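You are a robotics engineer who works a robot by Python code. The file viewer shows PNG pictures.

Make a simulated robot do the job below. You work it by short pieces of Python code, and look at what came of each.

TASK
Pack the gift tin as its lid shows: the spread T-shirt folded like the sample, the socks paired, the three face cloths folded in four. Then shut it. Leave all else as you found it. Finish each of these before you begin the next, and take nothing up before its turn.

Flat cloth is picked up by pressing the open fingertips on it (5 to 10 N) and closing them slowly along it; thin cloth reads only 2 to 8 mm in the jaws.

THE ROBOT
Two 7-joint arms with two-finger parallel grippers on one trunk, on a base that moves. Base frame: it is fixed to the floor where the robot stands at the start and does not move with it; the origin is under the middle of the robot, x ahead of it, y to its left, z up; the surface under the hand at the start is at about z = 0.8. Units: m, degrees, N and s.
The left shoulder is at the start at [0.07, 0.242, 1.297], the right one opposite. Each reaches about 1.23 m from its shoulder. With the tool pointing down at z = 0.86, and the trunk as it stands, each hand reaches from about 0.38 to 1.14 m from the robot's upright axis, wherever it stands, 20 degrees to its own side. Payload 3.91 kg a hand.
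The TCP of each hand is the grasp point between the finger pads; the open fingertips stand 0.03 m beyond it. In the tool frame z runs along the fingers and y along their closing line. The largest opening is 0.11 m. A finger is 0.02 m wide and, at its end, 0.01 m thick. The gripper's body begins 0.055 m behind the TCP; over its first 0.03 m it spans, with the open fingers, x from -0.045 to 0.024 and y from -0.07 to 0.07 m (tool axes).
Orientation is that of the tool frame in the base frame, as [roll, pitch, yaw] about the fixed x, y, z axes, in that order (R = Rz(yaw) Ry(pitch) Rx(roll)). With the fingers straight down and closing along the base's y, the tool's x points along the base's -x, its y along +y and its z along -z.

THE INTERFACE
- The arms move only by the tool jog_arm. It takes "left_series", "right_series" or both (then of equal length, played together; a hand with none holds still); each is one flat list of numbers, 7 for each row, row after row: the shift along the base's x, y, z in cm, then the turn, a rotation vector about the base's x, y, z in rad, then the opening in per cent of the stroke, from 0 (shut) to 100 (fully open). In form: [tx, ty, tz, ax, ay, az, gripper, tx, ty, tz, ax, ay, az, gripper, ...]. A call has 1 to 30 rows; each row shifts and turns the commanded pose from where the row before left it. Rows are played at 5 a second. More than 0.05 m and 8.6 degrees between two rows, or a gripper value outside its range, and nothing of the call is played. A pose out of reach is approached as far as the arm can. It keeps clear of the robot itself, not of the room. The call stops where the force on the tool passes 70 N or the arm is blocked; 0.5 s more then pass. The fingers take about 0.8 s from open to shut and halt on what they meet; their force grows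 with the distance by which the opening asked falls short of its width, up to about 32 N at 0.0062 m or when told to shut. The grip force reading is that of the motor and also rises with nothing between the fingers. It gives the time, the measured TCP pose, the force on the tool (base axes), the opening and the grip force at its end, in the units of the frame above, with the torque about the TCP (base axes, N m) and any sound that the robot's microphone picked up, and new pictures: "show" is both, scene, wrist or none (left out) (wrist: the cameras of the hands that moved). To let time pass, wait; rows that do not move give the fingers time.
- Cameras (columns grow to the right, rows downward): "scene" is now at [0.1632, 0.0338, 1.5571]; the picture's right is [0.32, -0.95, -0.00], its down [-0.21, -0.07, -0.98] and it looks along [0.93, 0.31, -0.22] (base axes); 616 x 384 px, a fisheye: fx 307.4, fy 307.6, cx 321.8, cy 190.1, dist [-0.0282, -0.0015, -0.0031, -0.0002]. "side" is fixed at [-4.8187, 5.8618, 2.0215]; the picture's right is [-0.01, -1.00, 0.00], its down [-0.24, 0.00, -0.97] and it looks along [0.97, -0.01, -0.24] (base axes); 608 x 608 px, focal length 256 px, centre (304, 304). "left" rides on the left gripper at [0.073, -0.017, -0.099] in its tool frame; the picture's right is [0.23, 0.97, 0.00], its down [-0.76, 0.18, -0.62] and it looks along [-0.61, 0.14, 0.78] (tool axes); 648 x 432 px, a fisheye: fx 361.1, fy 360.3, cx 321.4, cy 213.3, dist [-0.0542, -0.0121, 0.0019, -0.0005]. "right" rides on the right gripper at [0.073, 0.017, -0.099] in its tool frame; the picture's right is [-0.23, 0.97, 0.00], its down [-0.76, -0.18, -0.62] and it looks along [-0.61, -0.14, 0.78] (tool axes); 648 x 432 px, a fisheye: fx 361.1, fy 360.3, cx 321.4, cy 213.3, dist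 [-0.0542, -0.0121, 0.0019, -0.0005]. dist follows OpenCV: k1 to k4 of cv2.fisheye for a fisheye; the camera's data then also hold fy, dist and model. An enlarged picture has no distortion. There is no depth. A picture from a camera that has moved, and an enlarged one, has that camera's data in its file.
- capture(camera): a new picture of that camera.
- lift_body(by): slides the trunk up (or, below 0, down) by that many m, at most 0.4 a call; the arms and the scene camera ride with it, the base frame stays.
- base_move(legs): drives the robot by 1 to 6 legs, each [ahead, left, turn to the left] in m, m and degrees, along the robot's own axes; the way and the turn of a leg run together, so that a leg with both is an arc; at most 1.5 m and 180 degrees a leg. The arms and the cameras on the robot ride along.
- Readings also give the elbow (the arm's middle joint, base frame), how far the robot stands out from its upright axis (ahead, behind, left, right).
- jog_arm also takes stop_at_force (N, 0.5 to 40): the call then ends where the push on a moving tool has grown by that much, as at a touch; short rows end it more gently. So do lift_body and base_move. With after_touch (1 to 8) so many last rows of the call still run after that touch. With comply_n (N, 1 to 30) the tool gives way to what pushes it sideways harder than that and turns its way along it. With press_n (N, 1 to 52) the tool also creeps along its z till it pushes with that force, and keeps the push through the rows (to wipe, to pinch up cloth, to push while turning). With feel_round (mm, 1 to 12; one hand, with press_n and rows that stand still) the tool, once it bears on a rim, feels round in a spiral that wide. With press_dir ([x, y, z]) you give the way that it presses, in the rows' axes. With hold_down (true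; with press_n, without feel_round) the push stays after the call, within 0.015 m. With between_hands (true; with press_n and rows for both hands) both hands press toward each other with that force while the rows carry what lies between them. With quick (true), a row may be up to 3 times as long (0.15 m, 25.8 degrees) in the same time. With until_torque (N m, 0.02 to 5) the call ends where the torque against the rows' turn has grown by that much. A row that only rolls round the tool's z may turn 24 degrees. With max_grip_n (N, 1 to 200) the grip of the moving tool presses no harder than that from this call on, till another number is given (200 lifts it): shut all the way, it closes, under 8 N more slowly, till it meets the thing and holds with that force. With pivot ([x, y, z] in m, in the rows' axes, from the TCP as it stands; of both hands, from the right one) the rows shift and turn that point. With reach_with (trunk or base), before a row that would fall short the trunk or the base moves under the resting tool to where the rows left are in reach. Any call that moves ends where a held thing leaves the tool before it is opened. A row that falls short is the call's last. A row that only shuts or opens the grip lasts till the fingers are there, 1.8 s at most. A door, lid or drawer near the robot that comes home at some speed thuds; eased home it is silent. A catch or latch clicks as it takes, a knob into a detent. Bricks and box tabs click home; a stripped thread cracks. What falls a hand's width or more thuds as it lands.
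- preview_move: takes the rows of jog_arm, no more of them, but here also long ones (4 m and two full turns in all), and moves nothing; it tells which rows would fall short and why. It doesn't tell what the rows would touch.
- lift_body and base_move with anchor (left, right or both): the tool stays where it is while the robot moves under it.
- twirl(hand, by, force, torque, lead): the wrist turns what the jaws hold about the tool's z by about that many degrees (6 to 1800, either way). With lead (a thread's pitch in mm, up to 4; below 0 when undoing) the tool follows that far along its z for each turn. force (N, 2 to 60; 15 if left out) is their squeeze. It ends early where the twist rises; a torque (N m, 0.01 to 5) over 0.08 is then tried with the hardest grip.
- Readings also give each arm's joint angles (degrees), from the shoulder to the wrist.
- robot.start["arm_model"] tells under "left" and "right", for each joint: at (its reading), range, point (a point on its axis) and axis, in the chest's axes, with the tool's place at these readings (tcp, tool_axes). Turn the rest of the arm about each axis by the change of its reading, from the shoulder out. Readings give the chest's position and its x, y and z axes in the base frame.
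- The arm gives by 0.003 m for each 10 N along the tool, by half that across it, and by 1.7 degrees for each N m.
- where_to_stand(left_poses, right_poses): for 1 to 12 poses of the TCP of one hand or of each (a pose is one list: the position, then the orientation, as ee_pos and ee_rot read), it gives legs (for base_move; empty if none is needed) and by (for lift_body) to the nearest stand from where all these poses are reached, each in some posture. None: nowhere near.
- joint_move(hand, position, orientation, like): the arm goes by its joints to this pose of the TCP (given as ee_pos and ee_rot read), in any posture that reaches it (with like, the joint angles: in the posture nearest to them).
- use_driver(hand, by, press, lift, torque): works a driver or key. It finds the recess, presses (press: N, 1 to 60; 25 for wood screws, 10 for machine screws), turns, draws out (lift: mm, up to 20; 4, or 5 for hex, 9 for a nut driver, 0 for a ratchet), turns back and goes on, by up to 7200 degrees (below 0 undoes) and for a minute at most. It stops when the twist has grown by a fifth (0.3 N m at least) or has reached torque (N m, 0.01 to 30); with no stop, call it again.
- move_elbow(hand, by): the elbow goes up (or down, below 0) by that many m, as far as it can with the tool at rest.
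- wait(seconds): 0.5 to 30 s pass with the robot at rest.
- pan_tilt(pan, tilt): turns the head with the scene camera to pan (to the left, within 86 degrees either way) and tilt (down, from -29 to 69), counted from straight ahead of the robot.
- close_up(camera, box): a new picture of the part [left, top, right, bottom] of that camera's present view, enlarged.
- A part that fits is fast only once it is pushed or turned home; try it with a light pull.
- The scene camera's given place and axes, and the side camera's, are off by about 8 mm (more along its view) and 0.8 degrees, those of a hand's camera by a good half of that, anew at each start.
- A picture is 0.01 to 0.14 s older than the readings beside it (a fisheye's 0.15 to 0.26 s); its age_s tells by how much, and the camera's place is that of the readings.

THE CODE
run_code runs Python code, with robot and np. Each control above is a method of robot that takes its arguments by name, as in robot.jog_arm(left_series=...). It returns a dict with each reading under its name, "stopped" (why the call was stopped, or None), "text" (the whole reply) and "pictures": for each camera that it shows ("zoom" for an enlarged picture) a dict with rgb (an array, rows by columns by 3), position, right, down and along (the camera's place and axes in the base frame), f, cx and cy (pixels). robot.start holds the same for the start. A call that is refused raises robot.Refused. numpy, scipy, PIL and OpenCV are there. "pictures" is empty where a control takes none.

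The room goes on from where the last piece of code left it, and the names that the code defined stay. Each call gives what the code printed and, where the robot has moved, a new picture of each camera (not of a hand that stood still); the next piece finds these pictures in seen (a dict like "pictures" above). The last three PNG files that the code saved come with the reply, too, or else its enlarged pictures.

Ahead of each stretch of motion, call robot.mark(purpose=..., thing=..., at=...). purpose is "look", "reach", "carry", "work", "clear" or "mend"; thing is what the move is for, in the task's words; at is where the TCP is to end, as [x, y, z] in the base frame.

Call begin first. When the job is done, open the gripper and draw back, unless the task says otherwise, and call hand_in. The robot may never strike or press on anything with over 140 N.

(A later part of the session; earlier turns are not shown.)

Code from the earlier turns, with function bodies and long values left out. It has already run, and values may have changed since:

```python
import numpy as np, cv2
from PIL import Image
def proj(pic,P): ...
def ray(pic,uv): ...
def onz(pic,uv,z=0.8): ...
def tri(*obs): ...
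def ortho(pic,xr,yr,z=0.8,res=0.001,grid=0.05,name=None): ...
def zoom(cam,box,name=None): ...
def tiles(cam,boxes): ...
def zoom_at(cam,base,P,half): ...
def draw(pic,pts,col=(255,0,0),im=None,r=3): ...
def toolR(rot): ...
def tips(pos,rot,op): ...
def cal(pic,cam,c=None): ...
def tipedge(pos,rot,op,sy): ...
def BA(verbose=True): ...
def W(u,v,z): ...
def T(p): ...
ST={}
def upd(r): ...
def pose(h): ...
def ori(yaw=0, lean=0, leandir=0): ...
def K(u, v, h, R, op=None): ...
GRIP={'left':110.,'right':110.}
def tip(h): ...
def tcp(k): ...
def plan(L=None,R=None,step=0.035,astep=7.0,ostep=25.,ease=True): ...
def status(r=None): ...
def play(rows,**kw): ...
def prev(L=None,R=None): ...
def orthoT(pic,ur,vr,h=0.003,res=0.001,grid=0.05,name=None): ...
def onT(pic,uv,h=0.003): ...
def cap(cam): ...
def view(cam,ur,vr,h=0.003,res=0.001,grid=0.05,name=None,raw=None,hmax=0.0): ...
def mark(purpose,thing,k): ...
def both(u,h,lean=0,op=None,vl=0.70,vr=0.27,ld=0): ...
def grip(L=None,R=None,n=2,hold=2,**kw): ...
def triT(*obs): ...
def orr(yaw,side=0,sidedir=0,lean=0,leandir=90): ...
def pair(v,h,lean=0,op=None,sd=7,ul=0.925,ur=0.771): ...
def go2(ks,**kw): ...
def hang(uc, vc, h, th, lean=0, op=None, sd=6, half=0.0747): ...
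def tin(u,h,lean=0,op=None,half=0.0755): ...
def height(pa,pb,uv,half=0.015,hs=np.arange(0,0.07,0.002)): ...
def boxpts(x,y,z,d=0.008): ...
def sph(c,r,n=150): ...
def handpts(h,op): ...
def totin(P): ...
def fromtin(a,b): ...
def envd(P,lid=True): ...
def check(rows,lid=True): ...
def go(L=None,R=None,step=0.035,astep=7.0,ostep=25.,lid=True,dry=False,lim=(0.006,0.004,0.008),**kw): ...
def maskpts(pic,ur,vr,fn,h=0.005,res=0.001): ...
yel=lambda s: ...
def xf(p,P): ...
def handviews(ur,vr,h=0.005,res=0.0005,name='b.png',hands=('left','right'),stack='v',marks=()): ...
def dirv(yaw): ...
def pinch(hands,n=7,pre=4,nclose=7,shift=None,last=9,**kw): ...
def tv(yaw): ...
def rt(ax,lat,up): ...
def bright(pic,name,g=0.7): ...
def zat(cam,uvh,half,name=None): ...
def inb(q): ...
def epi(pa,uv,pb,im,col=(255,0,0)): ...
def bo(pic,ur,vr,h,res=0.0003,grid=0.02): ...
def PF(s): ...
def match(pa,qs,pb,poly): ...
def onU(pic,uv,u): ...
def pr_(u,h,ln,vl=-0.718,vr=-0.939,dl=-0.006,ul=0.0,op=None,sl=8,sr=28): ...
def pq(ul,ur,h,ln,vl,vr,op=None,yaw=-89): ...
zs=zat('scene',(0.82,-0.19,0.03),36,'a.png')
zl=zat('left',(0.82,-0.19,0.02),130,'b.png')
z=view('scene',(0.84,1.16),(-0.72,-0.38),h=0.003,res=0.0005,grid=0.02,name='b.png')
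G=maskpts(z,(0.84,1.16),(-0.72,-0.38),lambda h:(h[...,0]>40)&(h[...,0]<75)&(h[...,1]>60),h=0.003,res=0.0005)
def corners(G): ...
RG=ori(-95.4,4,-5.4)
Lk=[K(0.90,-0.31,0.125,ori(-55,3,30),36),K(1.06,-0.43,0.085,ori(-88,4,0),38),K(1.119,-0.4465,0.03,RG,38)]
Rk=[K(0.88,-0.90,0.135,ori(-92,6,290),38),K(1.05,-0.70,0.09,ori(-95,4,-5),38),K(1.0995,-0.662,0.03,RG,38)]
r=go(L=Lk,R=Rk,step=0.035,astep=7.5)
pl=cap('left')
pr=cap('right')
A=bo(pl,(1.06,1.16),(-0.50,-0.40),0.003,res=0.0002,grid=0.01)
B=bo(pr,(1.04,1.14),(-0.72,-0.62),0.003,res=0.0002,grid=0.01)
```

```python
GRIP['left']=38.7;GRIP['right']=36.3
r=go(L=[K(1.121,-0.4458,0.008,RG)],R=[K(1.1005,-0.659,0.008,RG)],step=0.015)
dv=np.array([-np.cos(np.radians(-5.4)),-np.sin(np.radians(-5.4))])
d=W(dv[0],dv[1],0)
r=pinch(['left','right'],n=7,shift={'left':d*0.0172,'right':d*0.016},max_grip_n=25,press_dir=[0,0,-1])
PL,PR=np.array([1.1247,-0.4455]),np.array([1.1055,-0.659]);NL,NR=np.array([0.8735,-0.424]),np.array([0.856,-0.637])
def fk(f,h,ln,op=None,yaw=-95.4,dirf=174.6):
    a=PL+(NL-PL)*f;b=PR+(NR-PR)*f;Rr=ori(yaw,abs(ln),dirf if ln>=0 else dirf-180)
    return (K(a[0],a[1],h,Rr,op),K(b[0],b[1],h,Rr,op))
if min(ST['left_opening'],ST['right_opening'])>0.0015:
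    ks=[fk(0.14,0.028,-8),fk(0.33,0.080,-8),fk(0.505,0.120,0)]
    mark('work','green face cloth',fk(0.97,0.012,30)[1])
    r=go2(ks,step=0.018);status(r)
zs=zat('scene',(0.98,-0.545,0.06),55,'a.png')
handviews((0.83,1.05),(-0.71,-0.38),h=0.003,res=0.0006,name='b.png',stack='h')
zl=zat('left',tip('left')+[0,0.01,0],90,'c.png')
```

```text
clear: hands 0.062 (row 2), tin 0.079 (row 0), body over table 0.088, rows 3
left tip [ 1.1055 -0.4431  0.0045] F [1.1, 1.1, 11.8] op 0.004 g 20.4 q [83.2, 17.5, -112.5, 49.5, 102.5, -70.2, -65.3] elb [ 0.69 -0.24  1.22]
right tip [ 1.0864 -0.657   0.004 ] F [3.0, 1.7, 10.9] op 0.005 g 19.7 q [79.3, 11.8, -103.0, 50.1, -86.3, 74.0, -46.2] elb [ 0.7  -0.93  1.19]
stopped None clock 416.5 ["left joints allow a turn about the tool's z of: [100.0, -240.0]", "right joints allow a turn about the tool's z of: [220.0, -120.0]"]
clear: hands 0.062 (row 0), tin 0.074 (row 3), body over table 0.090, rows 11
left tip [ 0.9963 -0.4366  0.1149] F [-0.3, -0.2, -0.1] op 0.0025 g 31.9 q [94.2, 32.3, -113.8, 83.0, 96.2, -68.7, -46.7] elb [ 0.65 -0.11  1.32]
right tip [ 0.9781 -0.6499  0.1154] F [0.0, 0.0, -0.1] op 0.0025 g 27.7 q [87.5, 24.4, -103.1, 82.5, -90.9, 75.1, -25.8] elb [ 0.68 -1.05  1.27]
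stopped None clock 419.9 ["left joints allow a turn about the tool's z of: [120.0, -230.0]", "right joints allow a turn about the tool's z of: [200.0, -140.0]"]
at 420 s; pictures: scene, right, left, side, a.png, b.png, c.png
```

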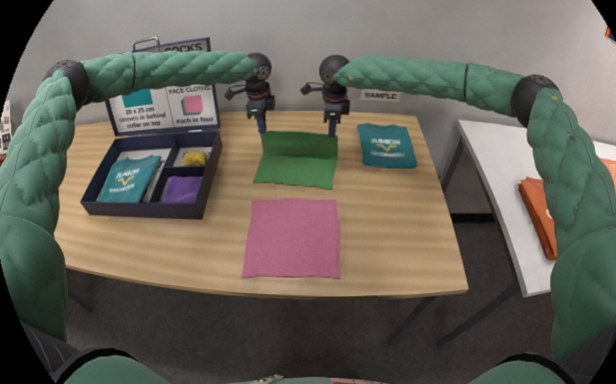

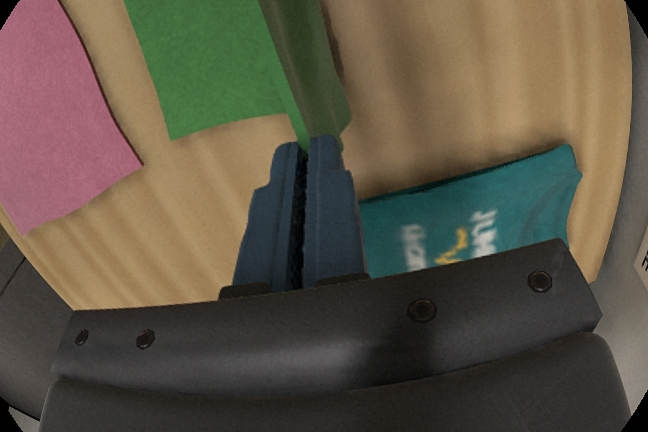

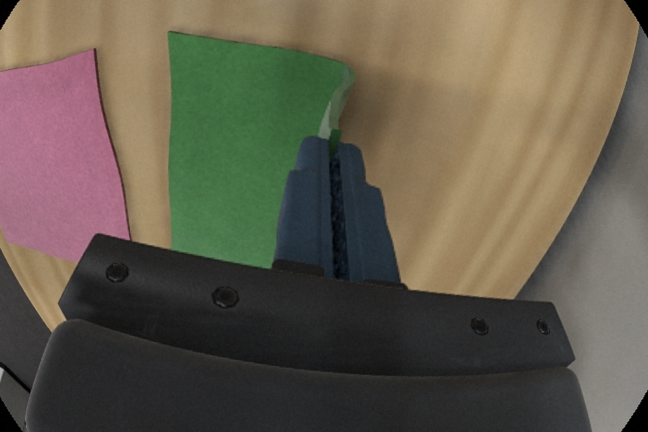

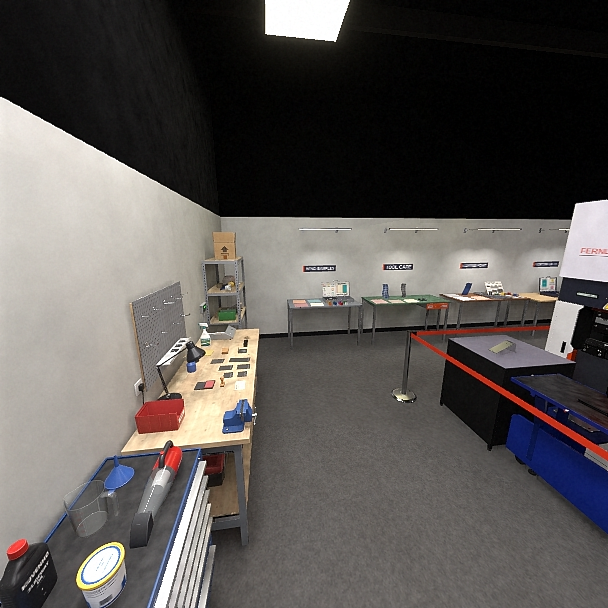

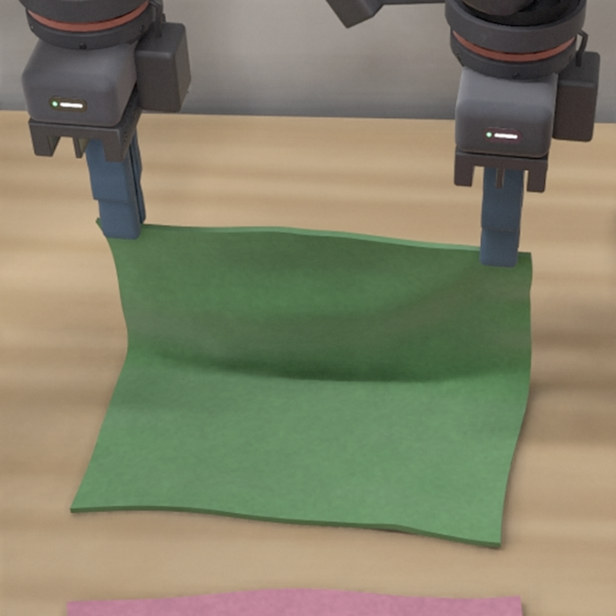

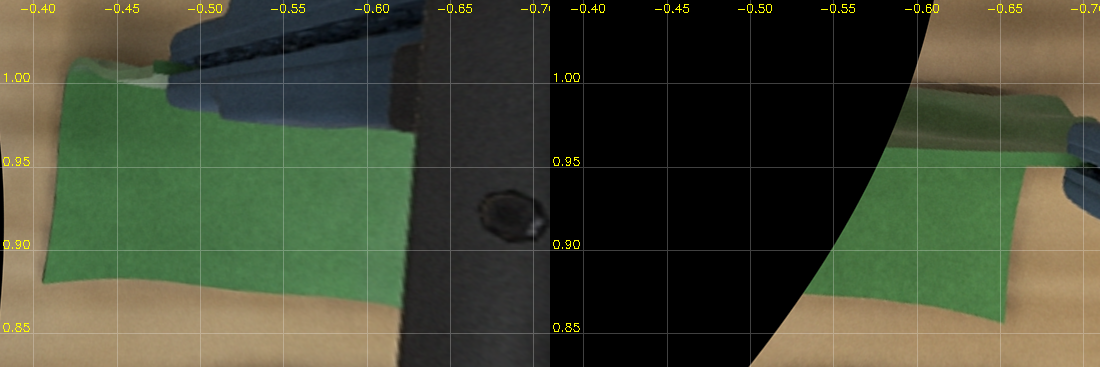

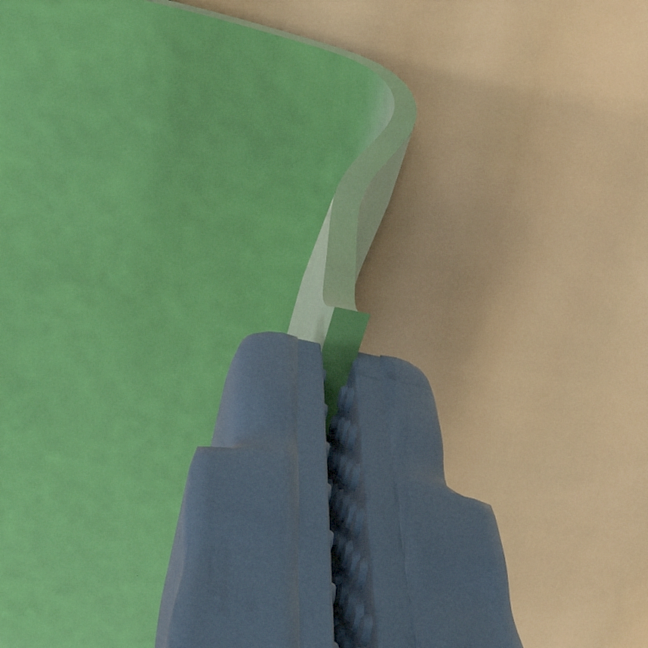

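```python
NL,NR=np.array([0.8805,-0.4215]),np.array([0.8585,-0.6355])
ks=[fk(0.545,0.122,6),fk(0.76,0.066,20),fk(0.968,0.0125,32)]
go2(ks,dry=True)
r=go2(ks,step=0.016);status(r)
zs=zat('scene',(0.93,-0.54,0.01),52,'a.png')
zl=zat('left',(0.89,-0.42,0.01),110,'b.png')
zr=zat('right',(0.87,-0.64,0.01),110,'c.png')
```

```text
clear: hands 0.063 (row 1), tin 0.054 (row 6), body over table 0.049, rows 7
clear: hands 0.063 (row 2), tin 0.054 (row 11), body over table 0.049, rows 12
left tip [ 0.8875 -0.422   0.0121] F [-0.1, -0.6, 0.6] op 0.0025 g 32.0 q [87.2, 43.7, -120.4, 109.8, 38.0, -52.6, -3.8] elb [ 0.58 -0.02  1.26]
right tip [ 0.8658 -0.6366  0.0125] F [1.1, 0.5, 0.8] op 0.0025 g 27.1 q [83.1, 27.1, -115.0, 107.2, -140.3, 69.5, 14.5] elb [ 0.67 -1.07  1.23]
stopped None clock 423.3 ["left joints allow a turn about the tool's z of: [190.0, -270.0]", "right joints allow a turn about the tool's z of: [190.0, -210.0]"]
at 423 s; pictures: scene, right, left, side, a.png, b.png, c.png
```

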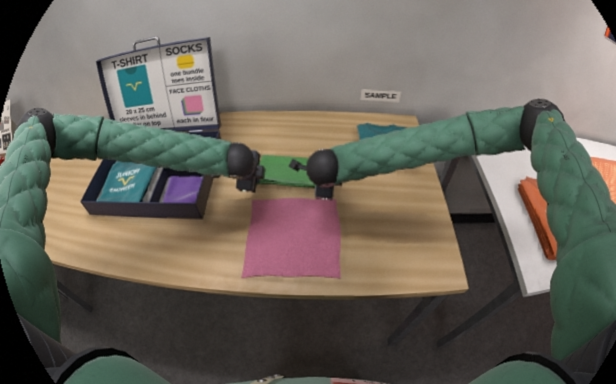

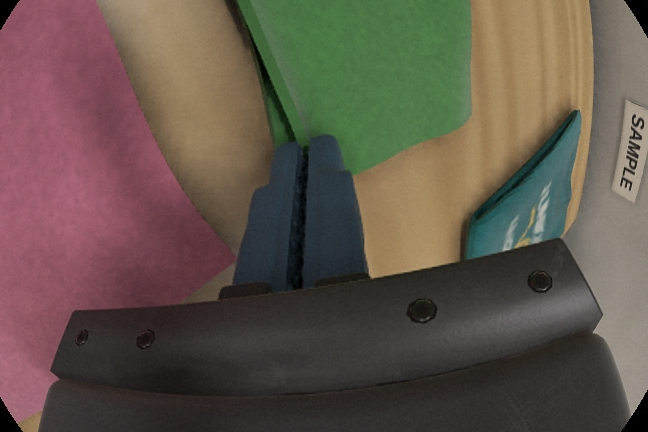

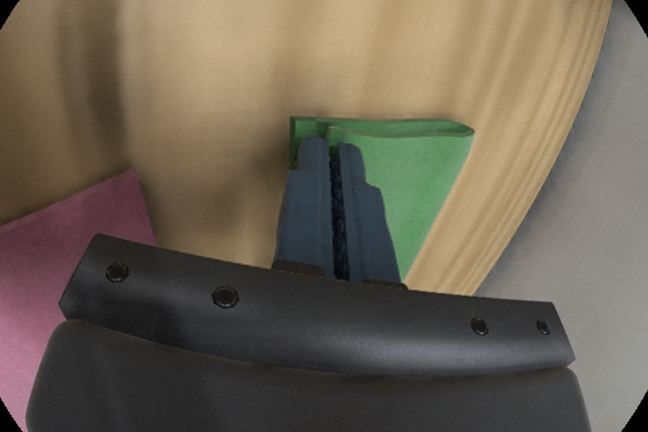

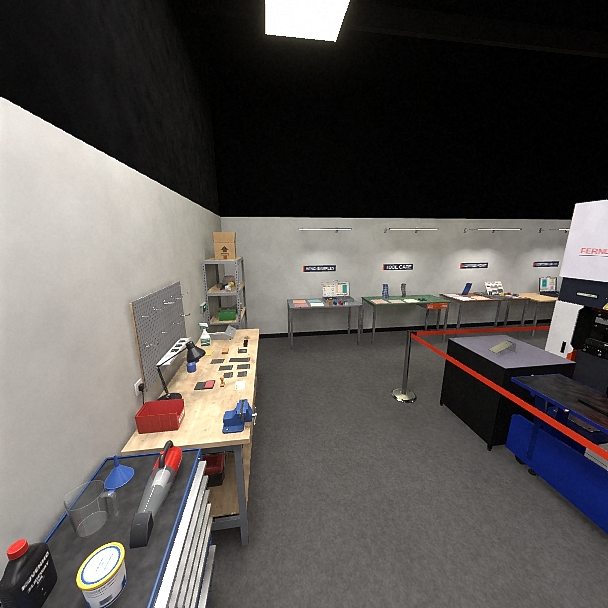

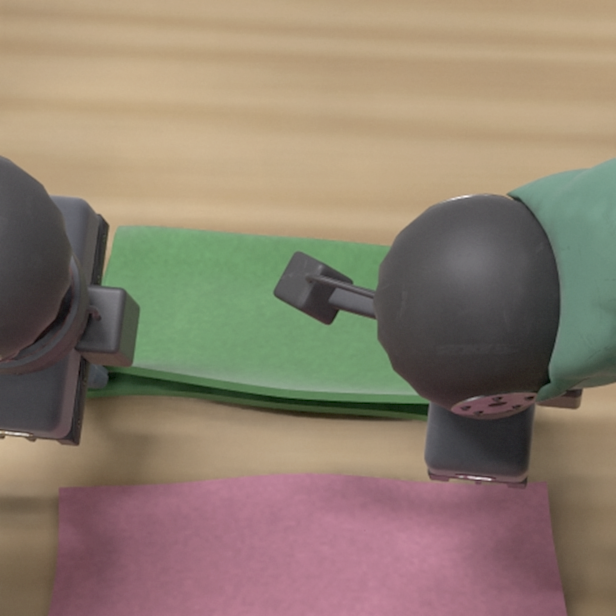

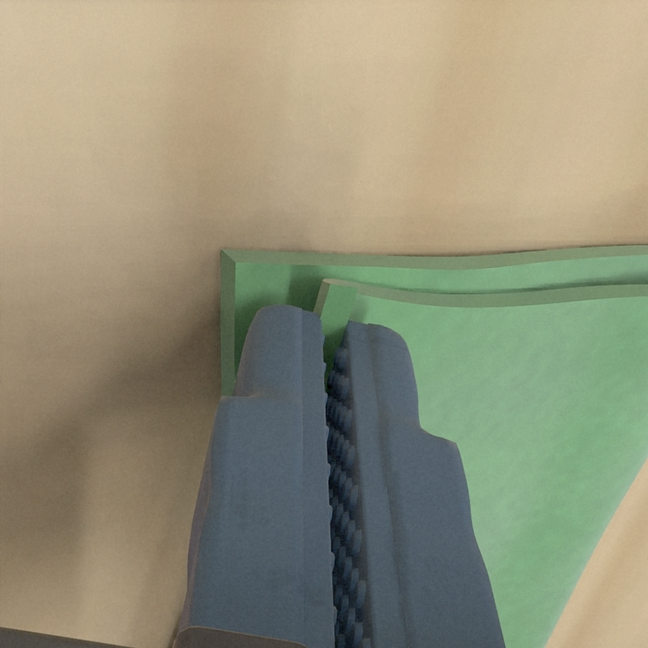

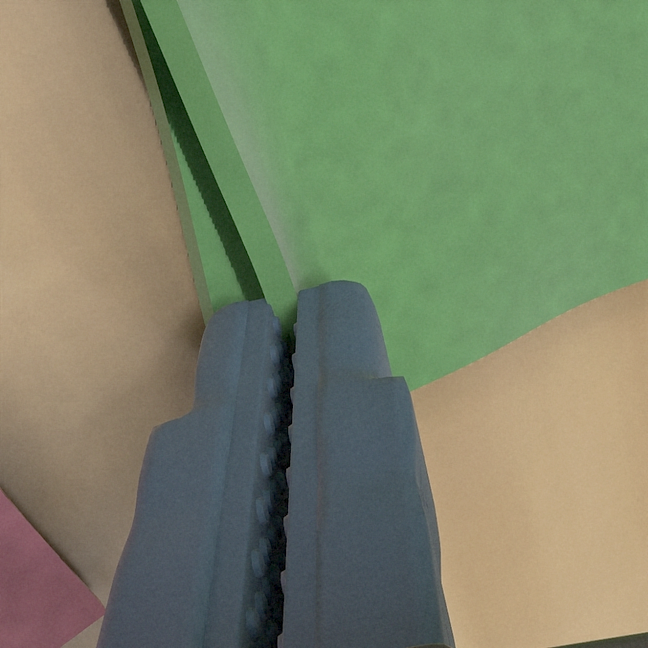

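```python
pl=cap('left');pr=cap('right')
print('bottom L',onT(zl,(234,263),0.003),'top L',onT(zl,(327,287),0.016))
print('bottom R edge',onT(zr,(213,300),0.003),onT(zr,(170,140),0.003),'top R',onT(zr,(262,295),0.014),onT(zr,(190,140),0.016))
print('apex',onT(pl,(474,130),0.009),onT(pr,(470,120),0.009))
```

```text
bottom L [[ 0.87601979 -0.4057711   0.003     ]] top L [[ 0.88414041 -0.40392231  0.016     ]]
bottom R edge [[ 0.85833374 -0.62578254  0.003     ]] [[ 0.86242146 -0.60209245  0.003     ]] top R [[ 0.86219564 -0.62359347  0.014     ]] [[ 0.86081079 -0.59917209  0.016     ]]
apex [[ 0.9983579 -0.4197132  0.009    ]] [[ 0.96774632 -0.67101674  0.009     ]]
at 423 s; pictures: none, as the robot has not moved
```

```python
a,b=fk(0.982,0.014,32)[0],fk(0.968,0.014,32)[1]
r=go(L=[a],R=[b],step=0.005)
mark('clear','green face cloth',K(0.78,-0.86,0.11,ori(-90,5,270)))
r=grip(L=14,R=14,n=2,hold=1)
Lk=[K(0.864,-0.420,0.044,ori(-93,28,175),22),K(0.88,-0.46,0.085,ori(-52,12,175),38),K(0.928,-0.537,0.06,ori(-5.4,0,0),52)]
Rk=[K(0.845,-0.640,0.044,ori(-95,28,175),22),K(0.81,-0.76,0.10,ori(-92,14,215),30),K(0.78,-0.86,0.11,ori(-90,5,270),38)]
mark('reach','green face cloth',K(0.928,-0.537,0.003,ori(-5.4,0,0)))
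r=go(L=Lk,R=Rk,step=0.03,astep=7.5);status(r)
zs=view('scene',(0.83,1.04),(-0.70,-0.38),h=0.007,res=0.0005,grid=0.02,name='a.png',raw='c.png')
A=bo(cap('left'),(0.83,1.04),(-0.70,-0.38),0.007,res=0.0005,grid=0.02);Image.fromarray(A).save('b.png')
```

```text
clear: hands 0.063 (row 0), tin 0.054 (row 2), body over table 0.049, rows 3
clear: hands 0.065 (row 0), tin 0.063 (row 0), body over table 0.065, rows 16
left tip [ 0.9279 -0.5359  0.0594] F [-0.4, -0.1, 0.0] op 0.0528 g 0.1 q [84.2, 29.6, -104.6, 89.6, 84.4, -72.0, 56.1] elb [ 0.66 -0.13  1.24]
right tip [ 0.78   -0.8597  0.1094] F [-0.2, -0.3, -0.2] op 0.037 g 0.2 q [93.6, 54.4, -113.5, 115.7, -95.3, 65.9, -28.6] elb [ 0.52 -1.28  1.31]
stopped None clock 430.2 ["left joints allow a turn about the tool's z of: [220.0, -120.0]", "right joints allow a turn about the tool's z of: [200.0, -140.0]"]
at 430 s; pictures: scene, right, left, side, c.png, a.png, b.png
```

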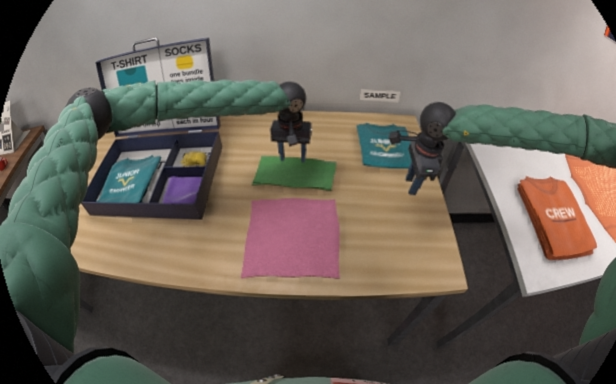

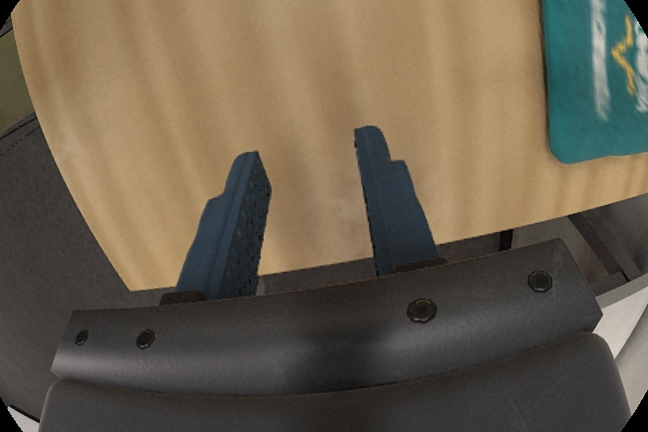

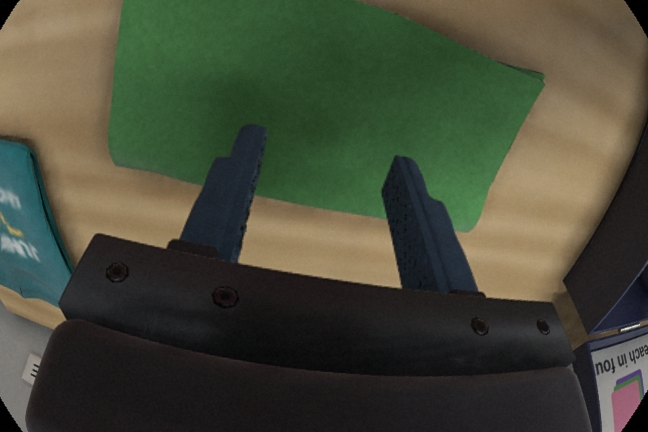

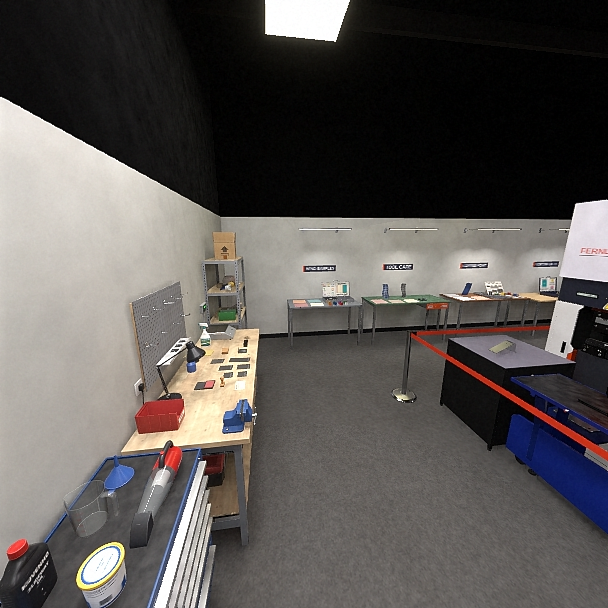

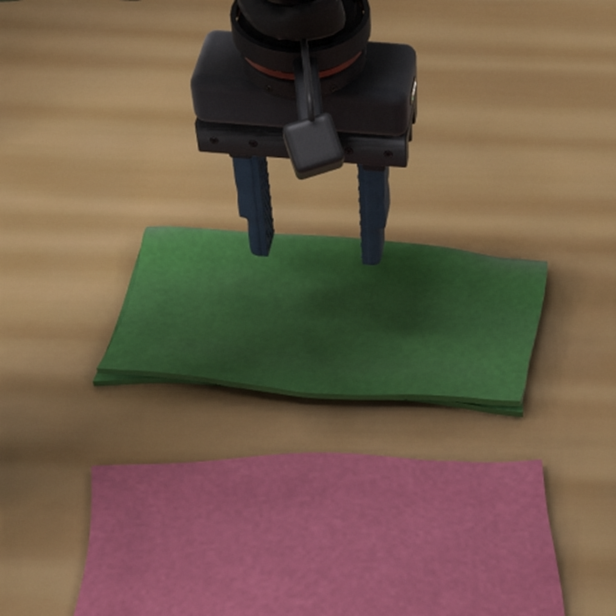

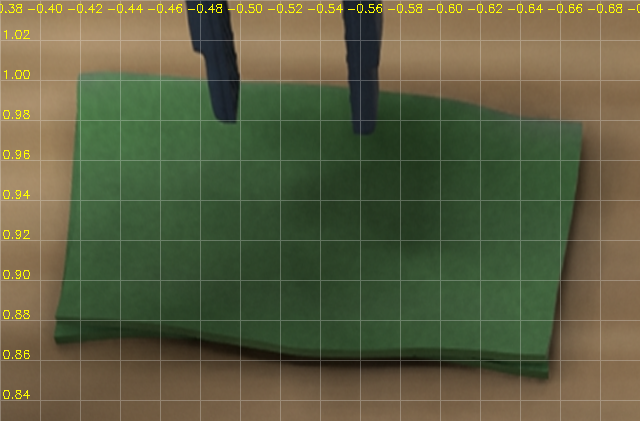

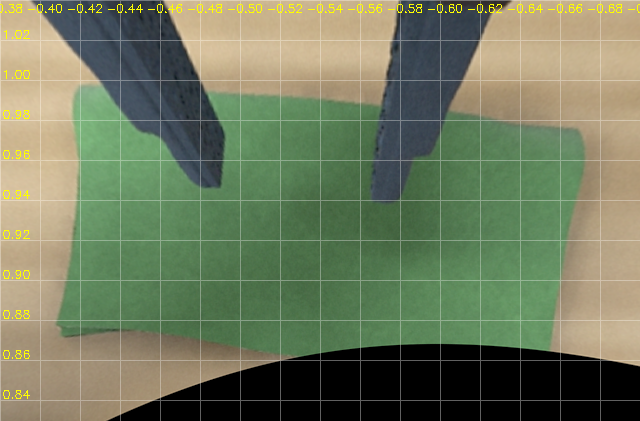

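```python
GRIP['left']=52.8
R0=ori(-6,0,0)
r=go(L=[K(0.927,-0.5378,0.013,R0)],step=0.02)
r=pinch(['left'],n=8,nclose=9,last=12,max_grip_n=25)
zs=zat('scene',(0.93,-0.54,0.01),52,'a.png')
if ST['left_opening']>0.006:
    mark('carry','green face cloth',K(0.82,-0.147,0.042,ori(1.8,18,92)))
    Lk=[K(0.925,-0.536,0.06,R0),K(0.905,-0.515,0.15,ori(-4,0,0)),K(0.845,-0.41,0.175,ori(1,2,92)),K(0.821,-0.31,0.15,ori(1.8,8,92)),K(0.820,-0.235,0.105,ori(1.8,16,92))]
    r=go(L=Lk,step=np.array([0.015,0.025,0.03,0.028,0.018]));status(r)
    zs=zat('scene',(0.82,-0.25,0.08),45,'b.png')
    zl=zat('left',(0.82,-0.26,0.08),200,'c.png')
```

```text
clear: hands 0.198 (row 0), tin 0.202 (row 3), body over table 0.098, rows 4
left tip [ 0.9274 -0.5384  0.0045] F [-0.6, 0.4, 6.6] op 0.0115 g 21.1 q [81.0, 28.0, -106.0, 86.6, 82.3, -69.1, 55.2] elb [ 0.66 -0.15  1.21]
right tip [ 0.78   -0.8596  0.1097] F [-0.1, -0.3, -0.2] op 0.037 g 0.0 q [93.6, 54.3, -113.5, 115.6, -95.2, 66.0, -28.7] elb [ 0.52 -1.28  1.31]
stopped None clock 434.7 ["left joints allow a turn about the tool's z of: [220.0, -120.0]"]
clear: hands 0.191 (row 5), tin 0.040 (row 21), body over table 0.095, rows 22
left tip [ 0.8195 -0.2352  0.1019] F [-0.5, -0.3, 0.2] op 0.0109 g 19.0 q [83.6, 65.9, -101.6, 105.5, 95.2, -63.6, 37.6] elb [0.42 0.11 1.26]
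right tip [ 0.7798 -0.8579  0.1102] F [0.1, -0.2, 0.4] op 0.037 g 0.2 q [93.6, 54.4, -113.4, 115.5, -95.0, 66.0, -28.8] elb [ 0.52 -1.28  1.31]
stopped None clock 440.1 ["left joints allow a turn about the tool's z of: [210.0, -130.0]"]
at 440 s; pictures: scene, left, side, a.png, b.png, c.png
```

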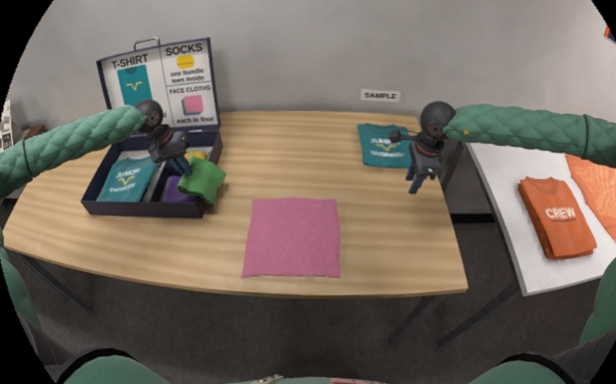

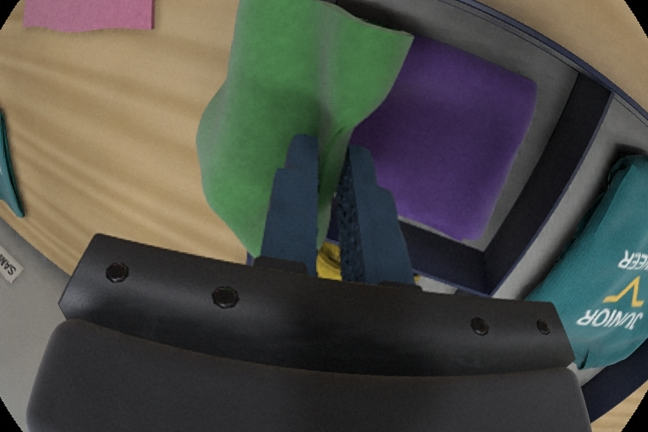

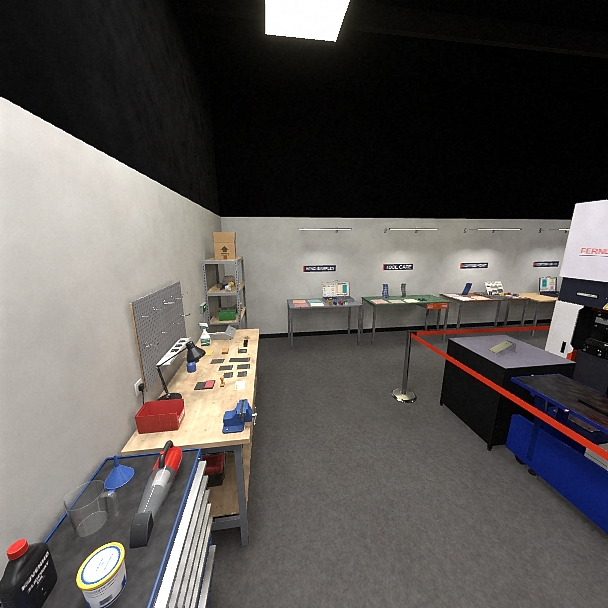

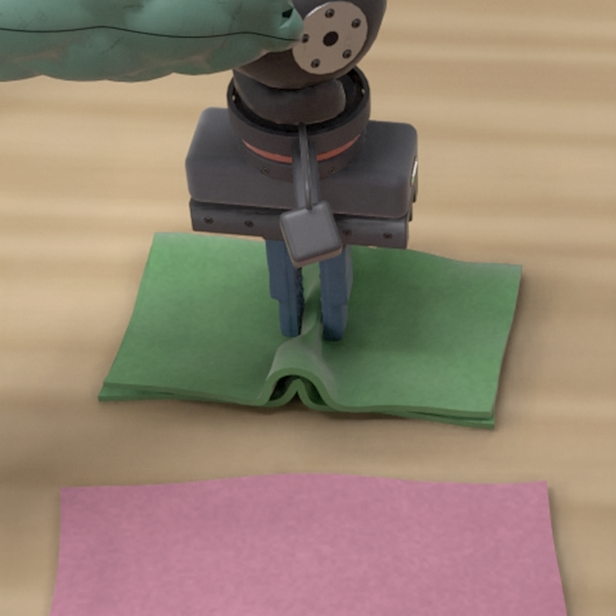

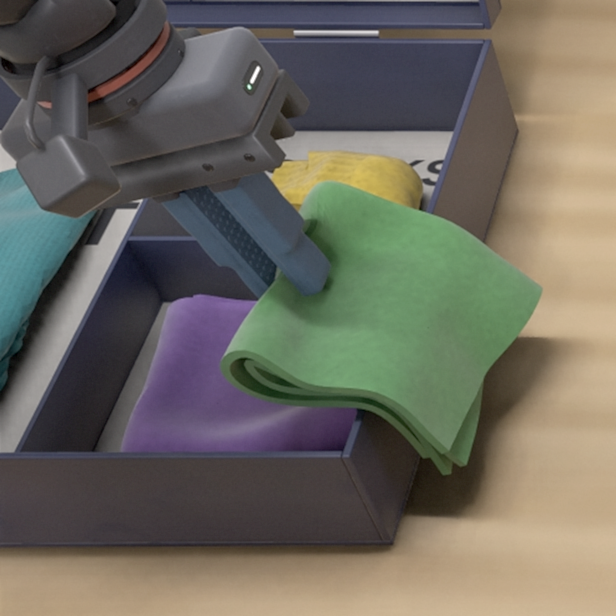

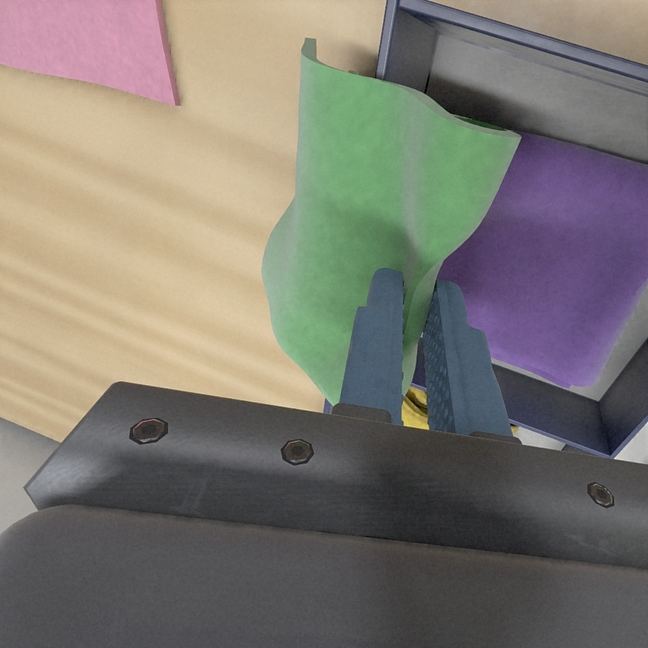

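```python
R1=ori(5,18,92)
Lk=[K(0.820,-0.195,0.084,R1),K(0.820,-0.166,0.066,R1),K(0.820,-0.148,0.046,R1)]
r=go(L=Lk,step=0.013);status(r)
zs=zat('scene',(0.82,-0.20,0.04),40,'a.png')
zl=zat('left',(0.82,-0.20,0.04),180,'b.png')
A=bo(cap('left'),(0.72,0.92),(-0.29,-0.08),0.05,res=0.0004,grid=0.02);Image.fromarray(A).save('c.png')
```

```text
clear: hands 0.496 (row 0), tin 0.028 (row 9), body over table 0.105, rows 10
left tip [ 0.8203 -0.1475  0.0454] F [-0.3, -0.4, 0.4] op 0.0108 g 19.4 q [79.3, 69.2, -102.4, 97.8, 100.6, -59.2, 27.5] elb [0.39 0.12 1.25]
right tip [ 0.78   -0.8578  0.1102] F [-0.6, 0.1, 0.0] op 0.037 g 0.2 q [93.6, 54.3, -113.5, 115.4, -95.1, 65.9, -28.9] elb [ 0.52 -1.28  1.31]
stopped None clock 442.8 ["left joints allow a turn about the tool's z of: [200.0, -140.0]"]
at 443 s; pictures: scene, left, side, a.png, b.png, c.png
```

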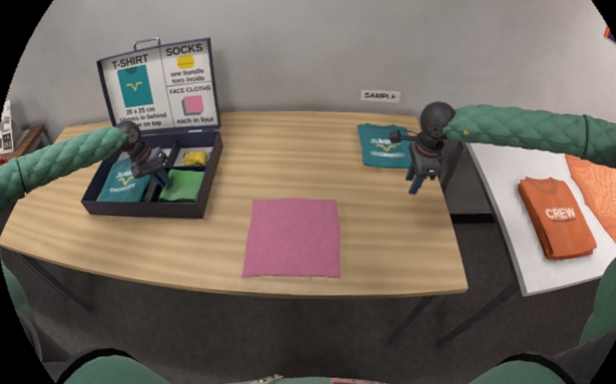

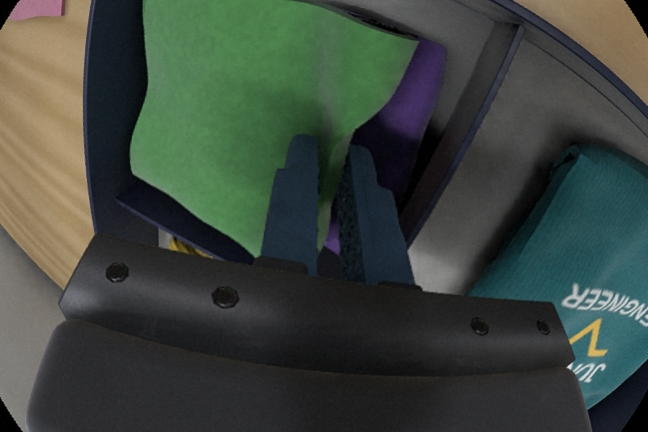

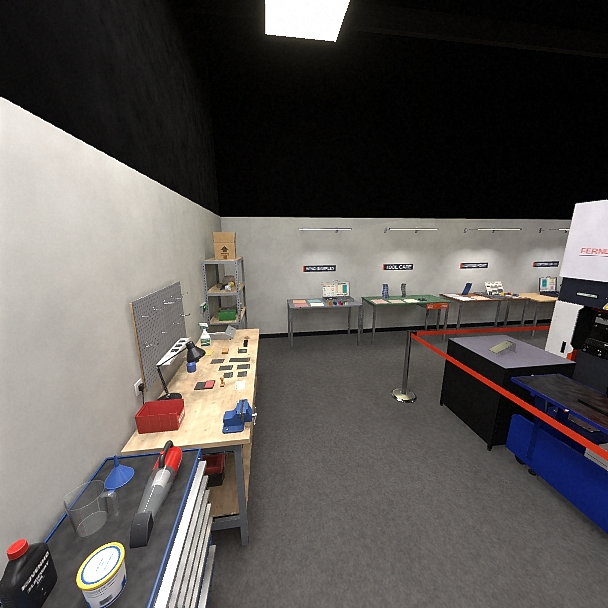

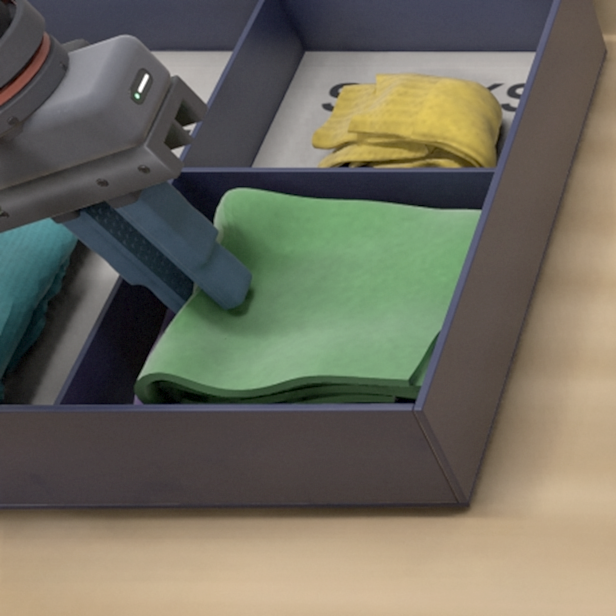

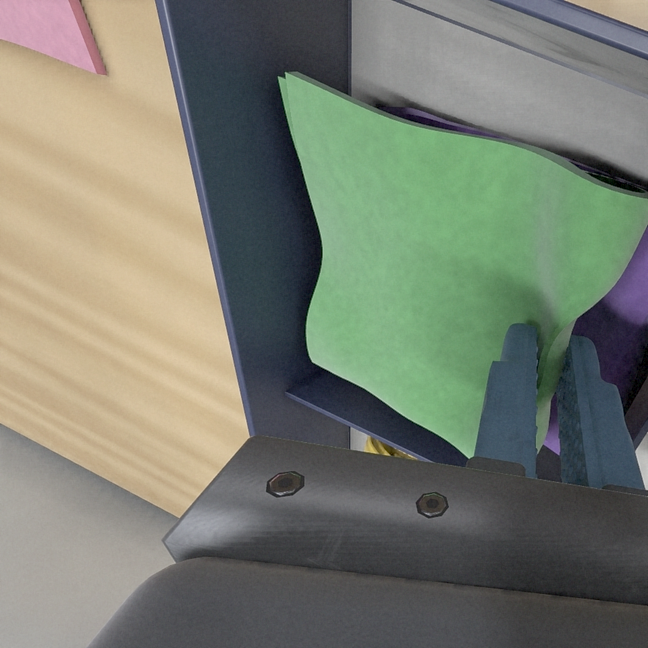

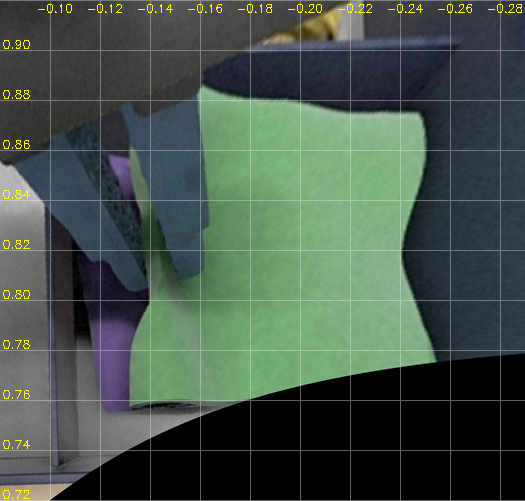

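```python
mark('clear','green face cloth',K(0.81,-0.18,0.125,ori(-25,3,92)))
Lk=[K(0.820,-0.147,0.047,ori(5,16,92),28),K(0.820,-0.142,0.075,ori(5,12,92),30),K(0.812,-0.175,0.125,ori(-25,3,92),34)]
r=go(L=Lk,step=np.array([0.01,0.012,0.022]),ostep=7);status(r)
zs=zat('scene',(0.82,-0.19,0.04),36,'a.png')
zl=zat('left',(0.82,-0.19,0.04),130,'b.png')
z=view('scene',(0.53,0.85),(-0.70,-0.38),h=0.003,res=0.0005,grid=0.02,name='c.png')
G=maskpts(z,(0.53,0.85),(-0.70,-0.38),lambda h:((h[...,0]>155)|(h[...,0]<2))&(h[...,1]>50),h=0.003,res=0.0005)
print('near L, near R, far L, far R',corners(G))
```

```text
clear: hands 0.524 (row 12), tin 0.015 (row 4), body over table 0.105, rows 13
left tip [ 0.8119 -0.1752  0.1255] F [-0.4, -0.2, 0.1] op 0.0345 g 0.1 q [87.1, 67.9, -102.8, 107.1, 86.0, -73.0, 14.3] elb [0.41 0.12 1.28]
right tip [ 0.78   -0.8578  0.1102] F [-0.2, 0.0, 0.1] op 0.037 g 0.1 q [93.4, 54.3, -113.5, 115.4, -95.2, 65.8, -28.8] elb [ 0.52 -1.27  1.31]
stopped None clock 445.8 ["left joints allow a turn about the tool's z of: [180.0, -150.0]"]
near L, near R, far L, far R [array([ 0.559, -0.424]), array([ 0.5685, -0.671 ]), array([ 0.8115, -0.4165]), array([ 0.8215, -0.6645])]
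at 446 s; pictures: scene, left, side, a.png, b.png, c.png
```

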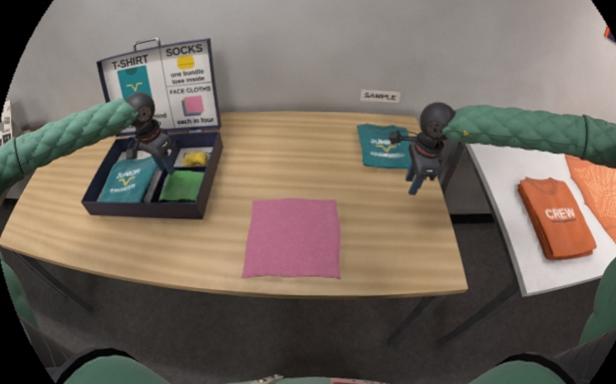

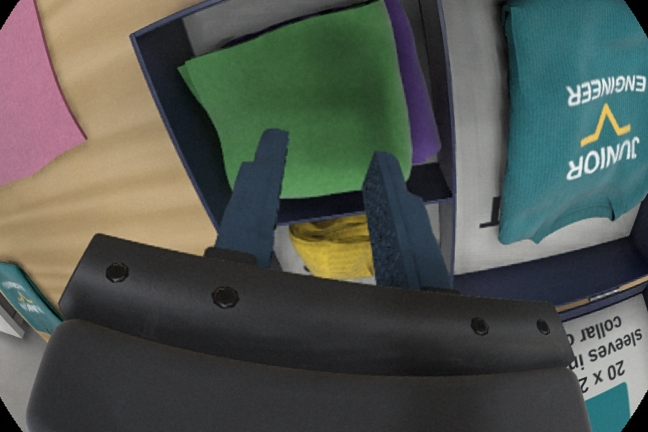

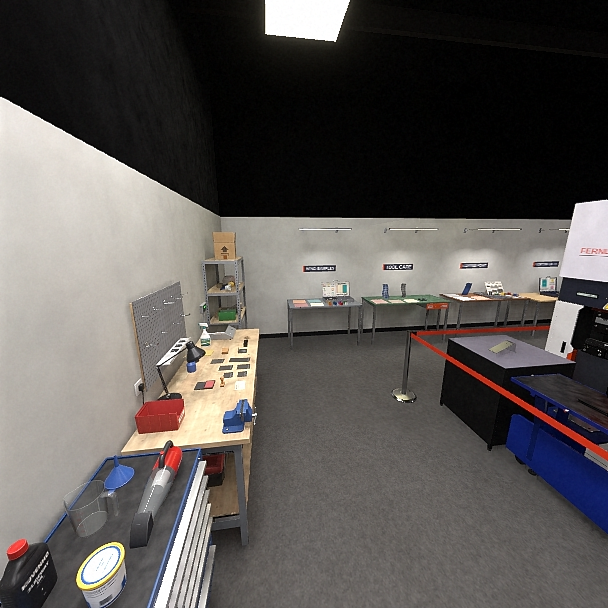

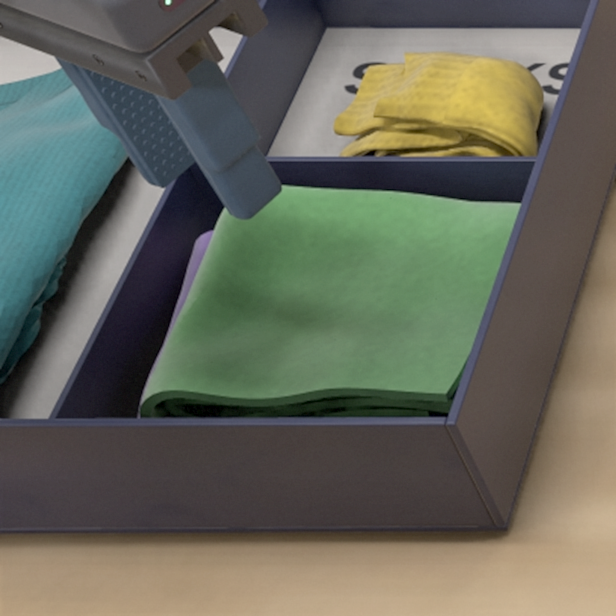

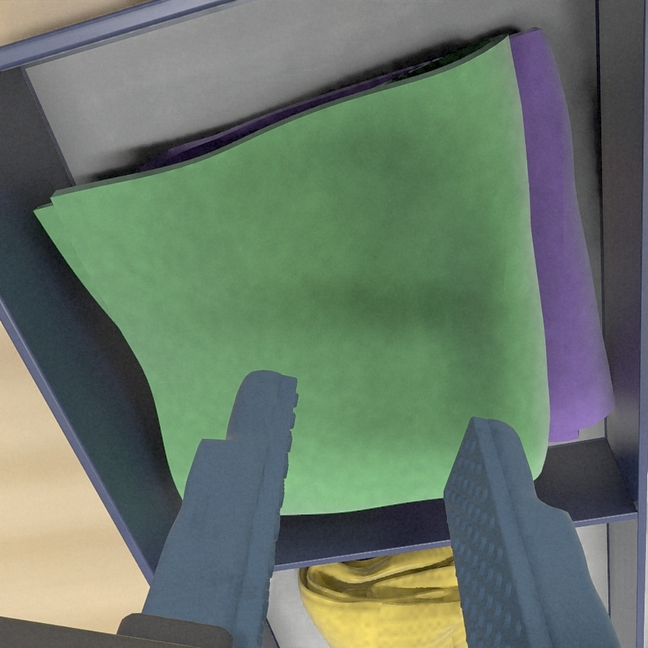

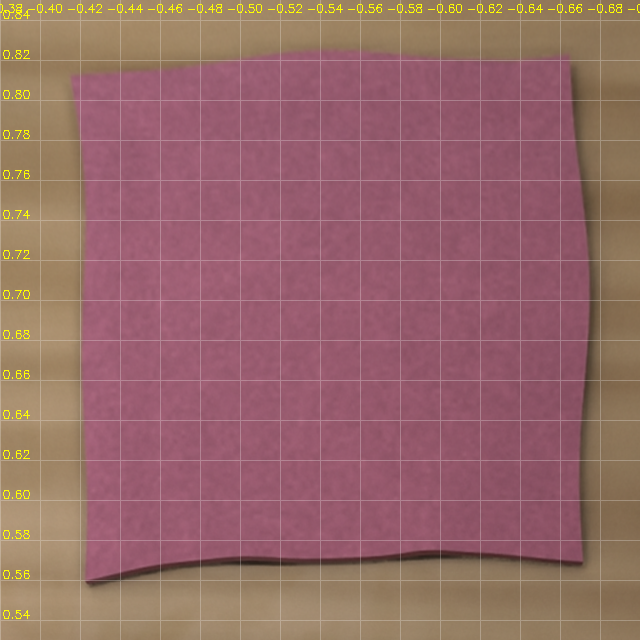

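```python
print('near R',triT((zs,(447,391)),(zl,(50,196))),'near L',triT((zs,(157,392)),(zl,(508,37))))
match(zs,[(350,188),(430,195)],zl,[(445,497),(380,509),(320,514),(280,514)])
RP=ori(-88.3,4,181.7)
Lk=[K(0.73,-0.29,0.135,ori(-55,3,150),36),K(0.61,-0.42,0.085,ori(-84,4,180),38),K(0.567,-0.4395,0.03,RP,38)]
Rk=[K(0.71,-0.79,0.105,ori(-90,4,240),38),K(0.61,-0.68,0.075,ori(-89,4,185),38),K(0.574,-0.655,0.03,RP,38)]
go(L=Lk,R=Rk,dry=True);prev(Lk,Rk)
mark('reach','pink face cloth',K(0.59,-0.655,0.002,RP))
r=go(L=Lk,R=Rk,step=0.035,astep=7.5);status(r)
pl=cap('left');pr=cap('right')
A=bo(pl,(0.52,0.62),(-0.50,-0.40),0.003,res=0.0002,grid=0.01);B=bo(pr,(0.52,0.62),(-0.72,-0.62),0.003,res=0.0002,grid=0.01)
Image.fromarray(np.hstack([A,B])).save('a.png')
```

```text
near R (array([ 0.7676, -0.2559,  0.0521]), array([0.0017, 0.0017])) near L (array([ 0.7587, -0.1383,  0.0564]), array([0.0058, 0.0058]))
(350, 188) [379. 509.] (array([ 0.8749, -0.1857,  0.0624]), array([0., 0.]))
(430, 195) [283. 514.] (array([ 0.8748, -0.2196,  0.0587]), array([0.0004, 0.0004]))
clear: hands 0.064 (row 13), tin 0.060 (row 2), body over table 0.110, rows 14
every row is in reach
clear: hands 0.064 (row 12), tin 0.060 (row 2), body over table 0.110, rows 13
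left tip [ 0.5669 -0.4395  0.0299] F [-0.2, 0.0, 0.1] op 0.0375 g 0.0 q [78.0, 52.2, -113.2, 137.5, 55.5, -74.6, 4.0] elb [0.52 0.04 1.21]
right tip [ 0.5739 -0.6574  0.0301] F [-0.3, -0.3, 0.3] op 0.037 g 0.0 q [83.5, 32.8, -117.1, 132.3, -119.9, 72.9, 15.0] elb [ 0.64 -1.12  1.23]
stopped None clock 449.6 ["left joints allow a turn about the tool's z of: [190.0, -180.0]", "right joints allow a turn about the tool's z of: [190.0, -200.0]"]
at 450 s; pictures: scene, right, left, side, a.png
```

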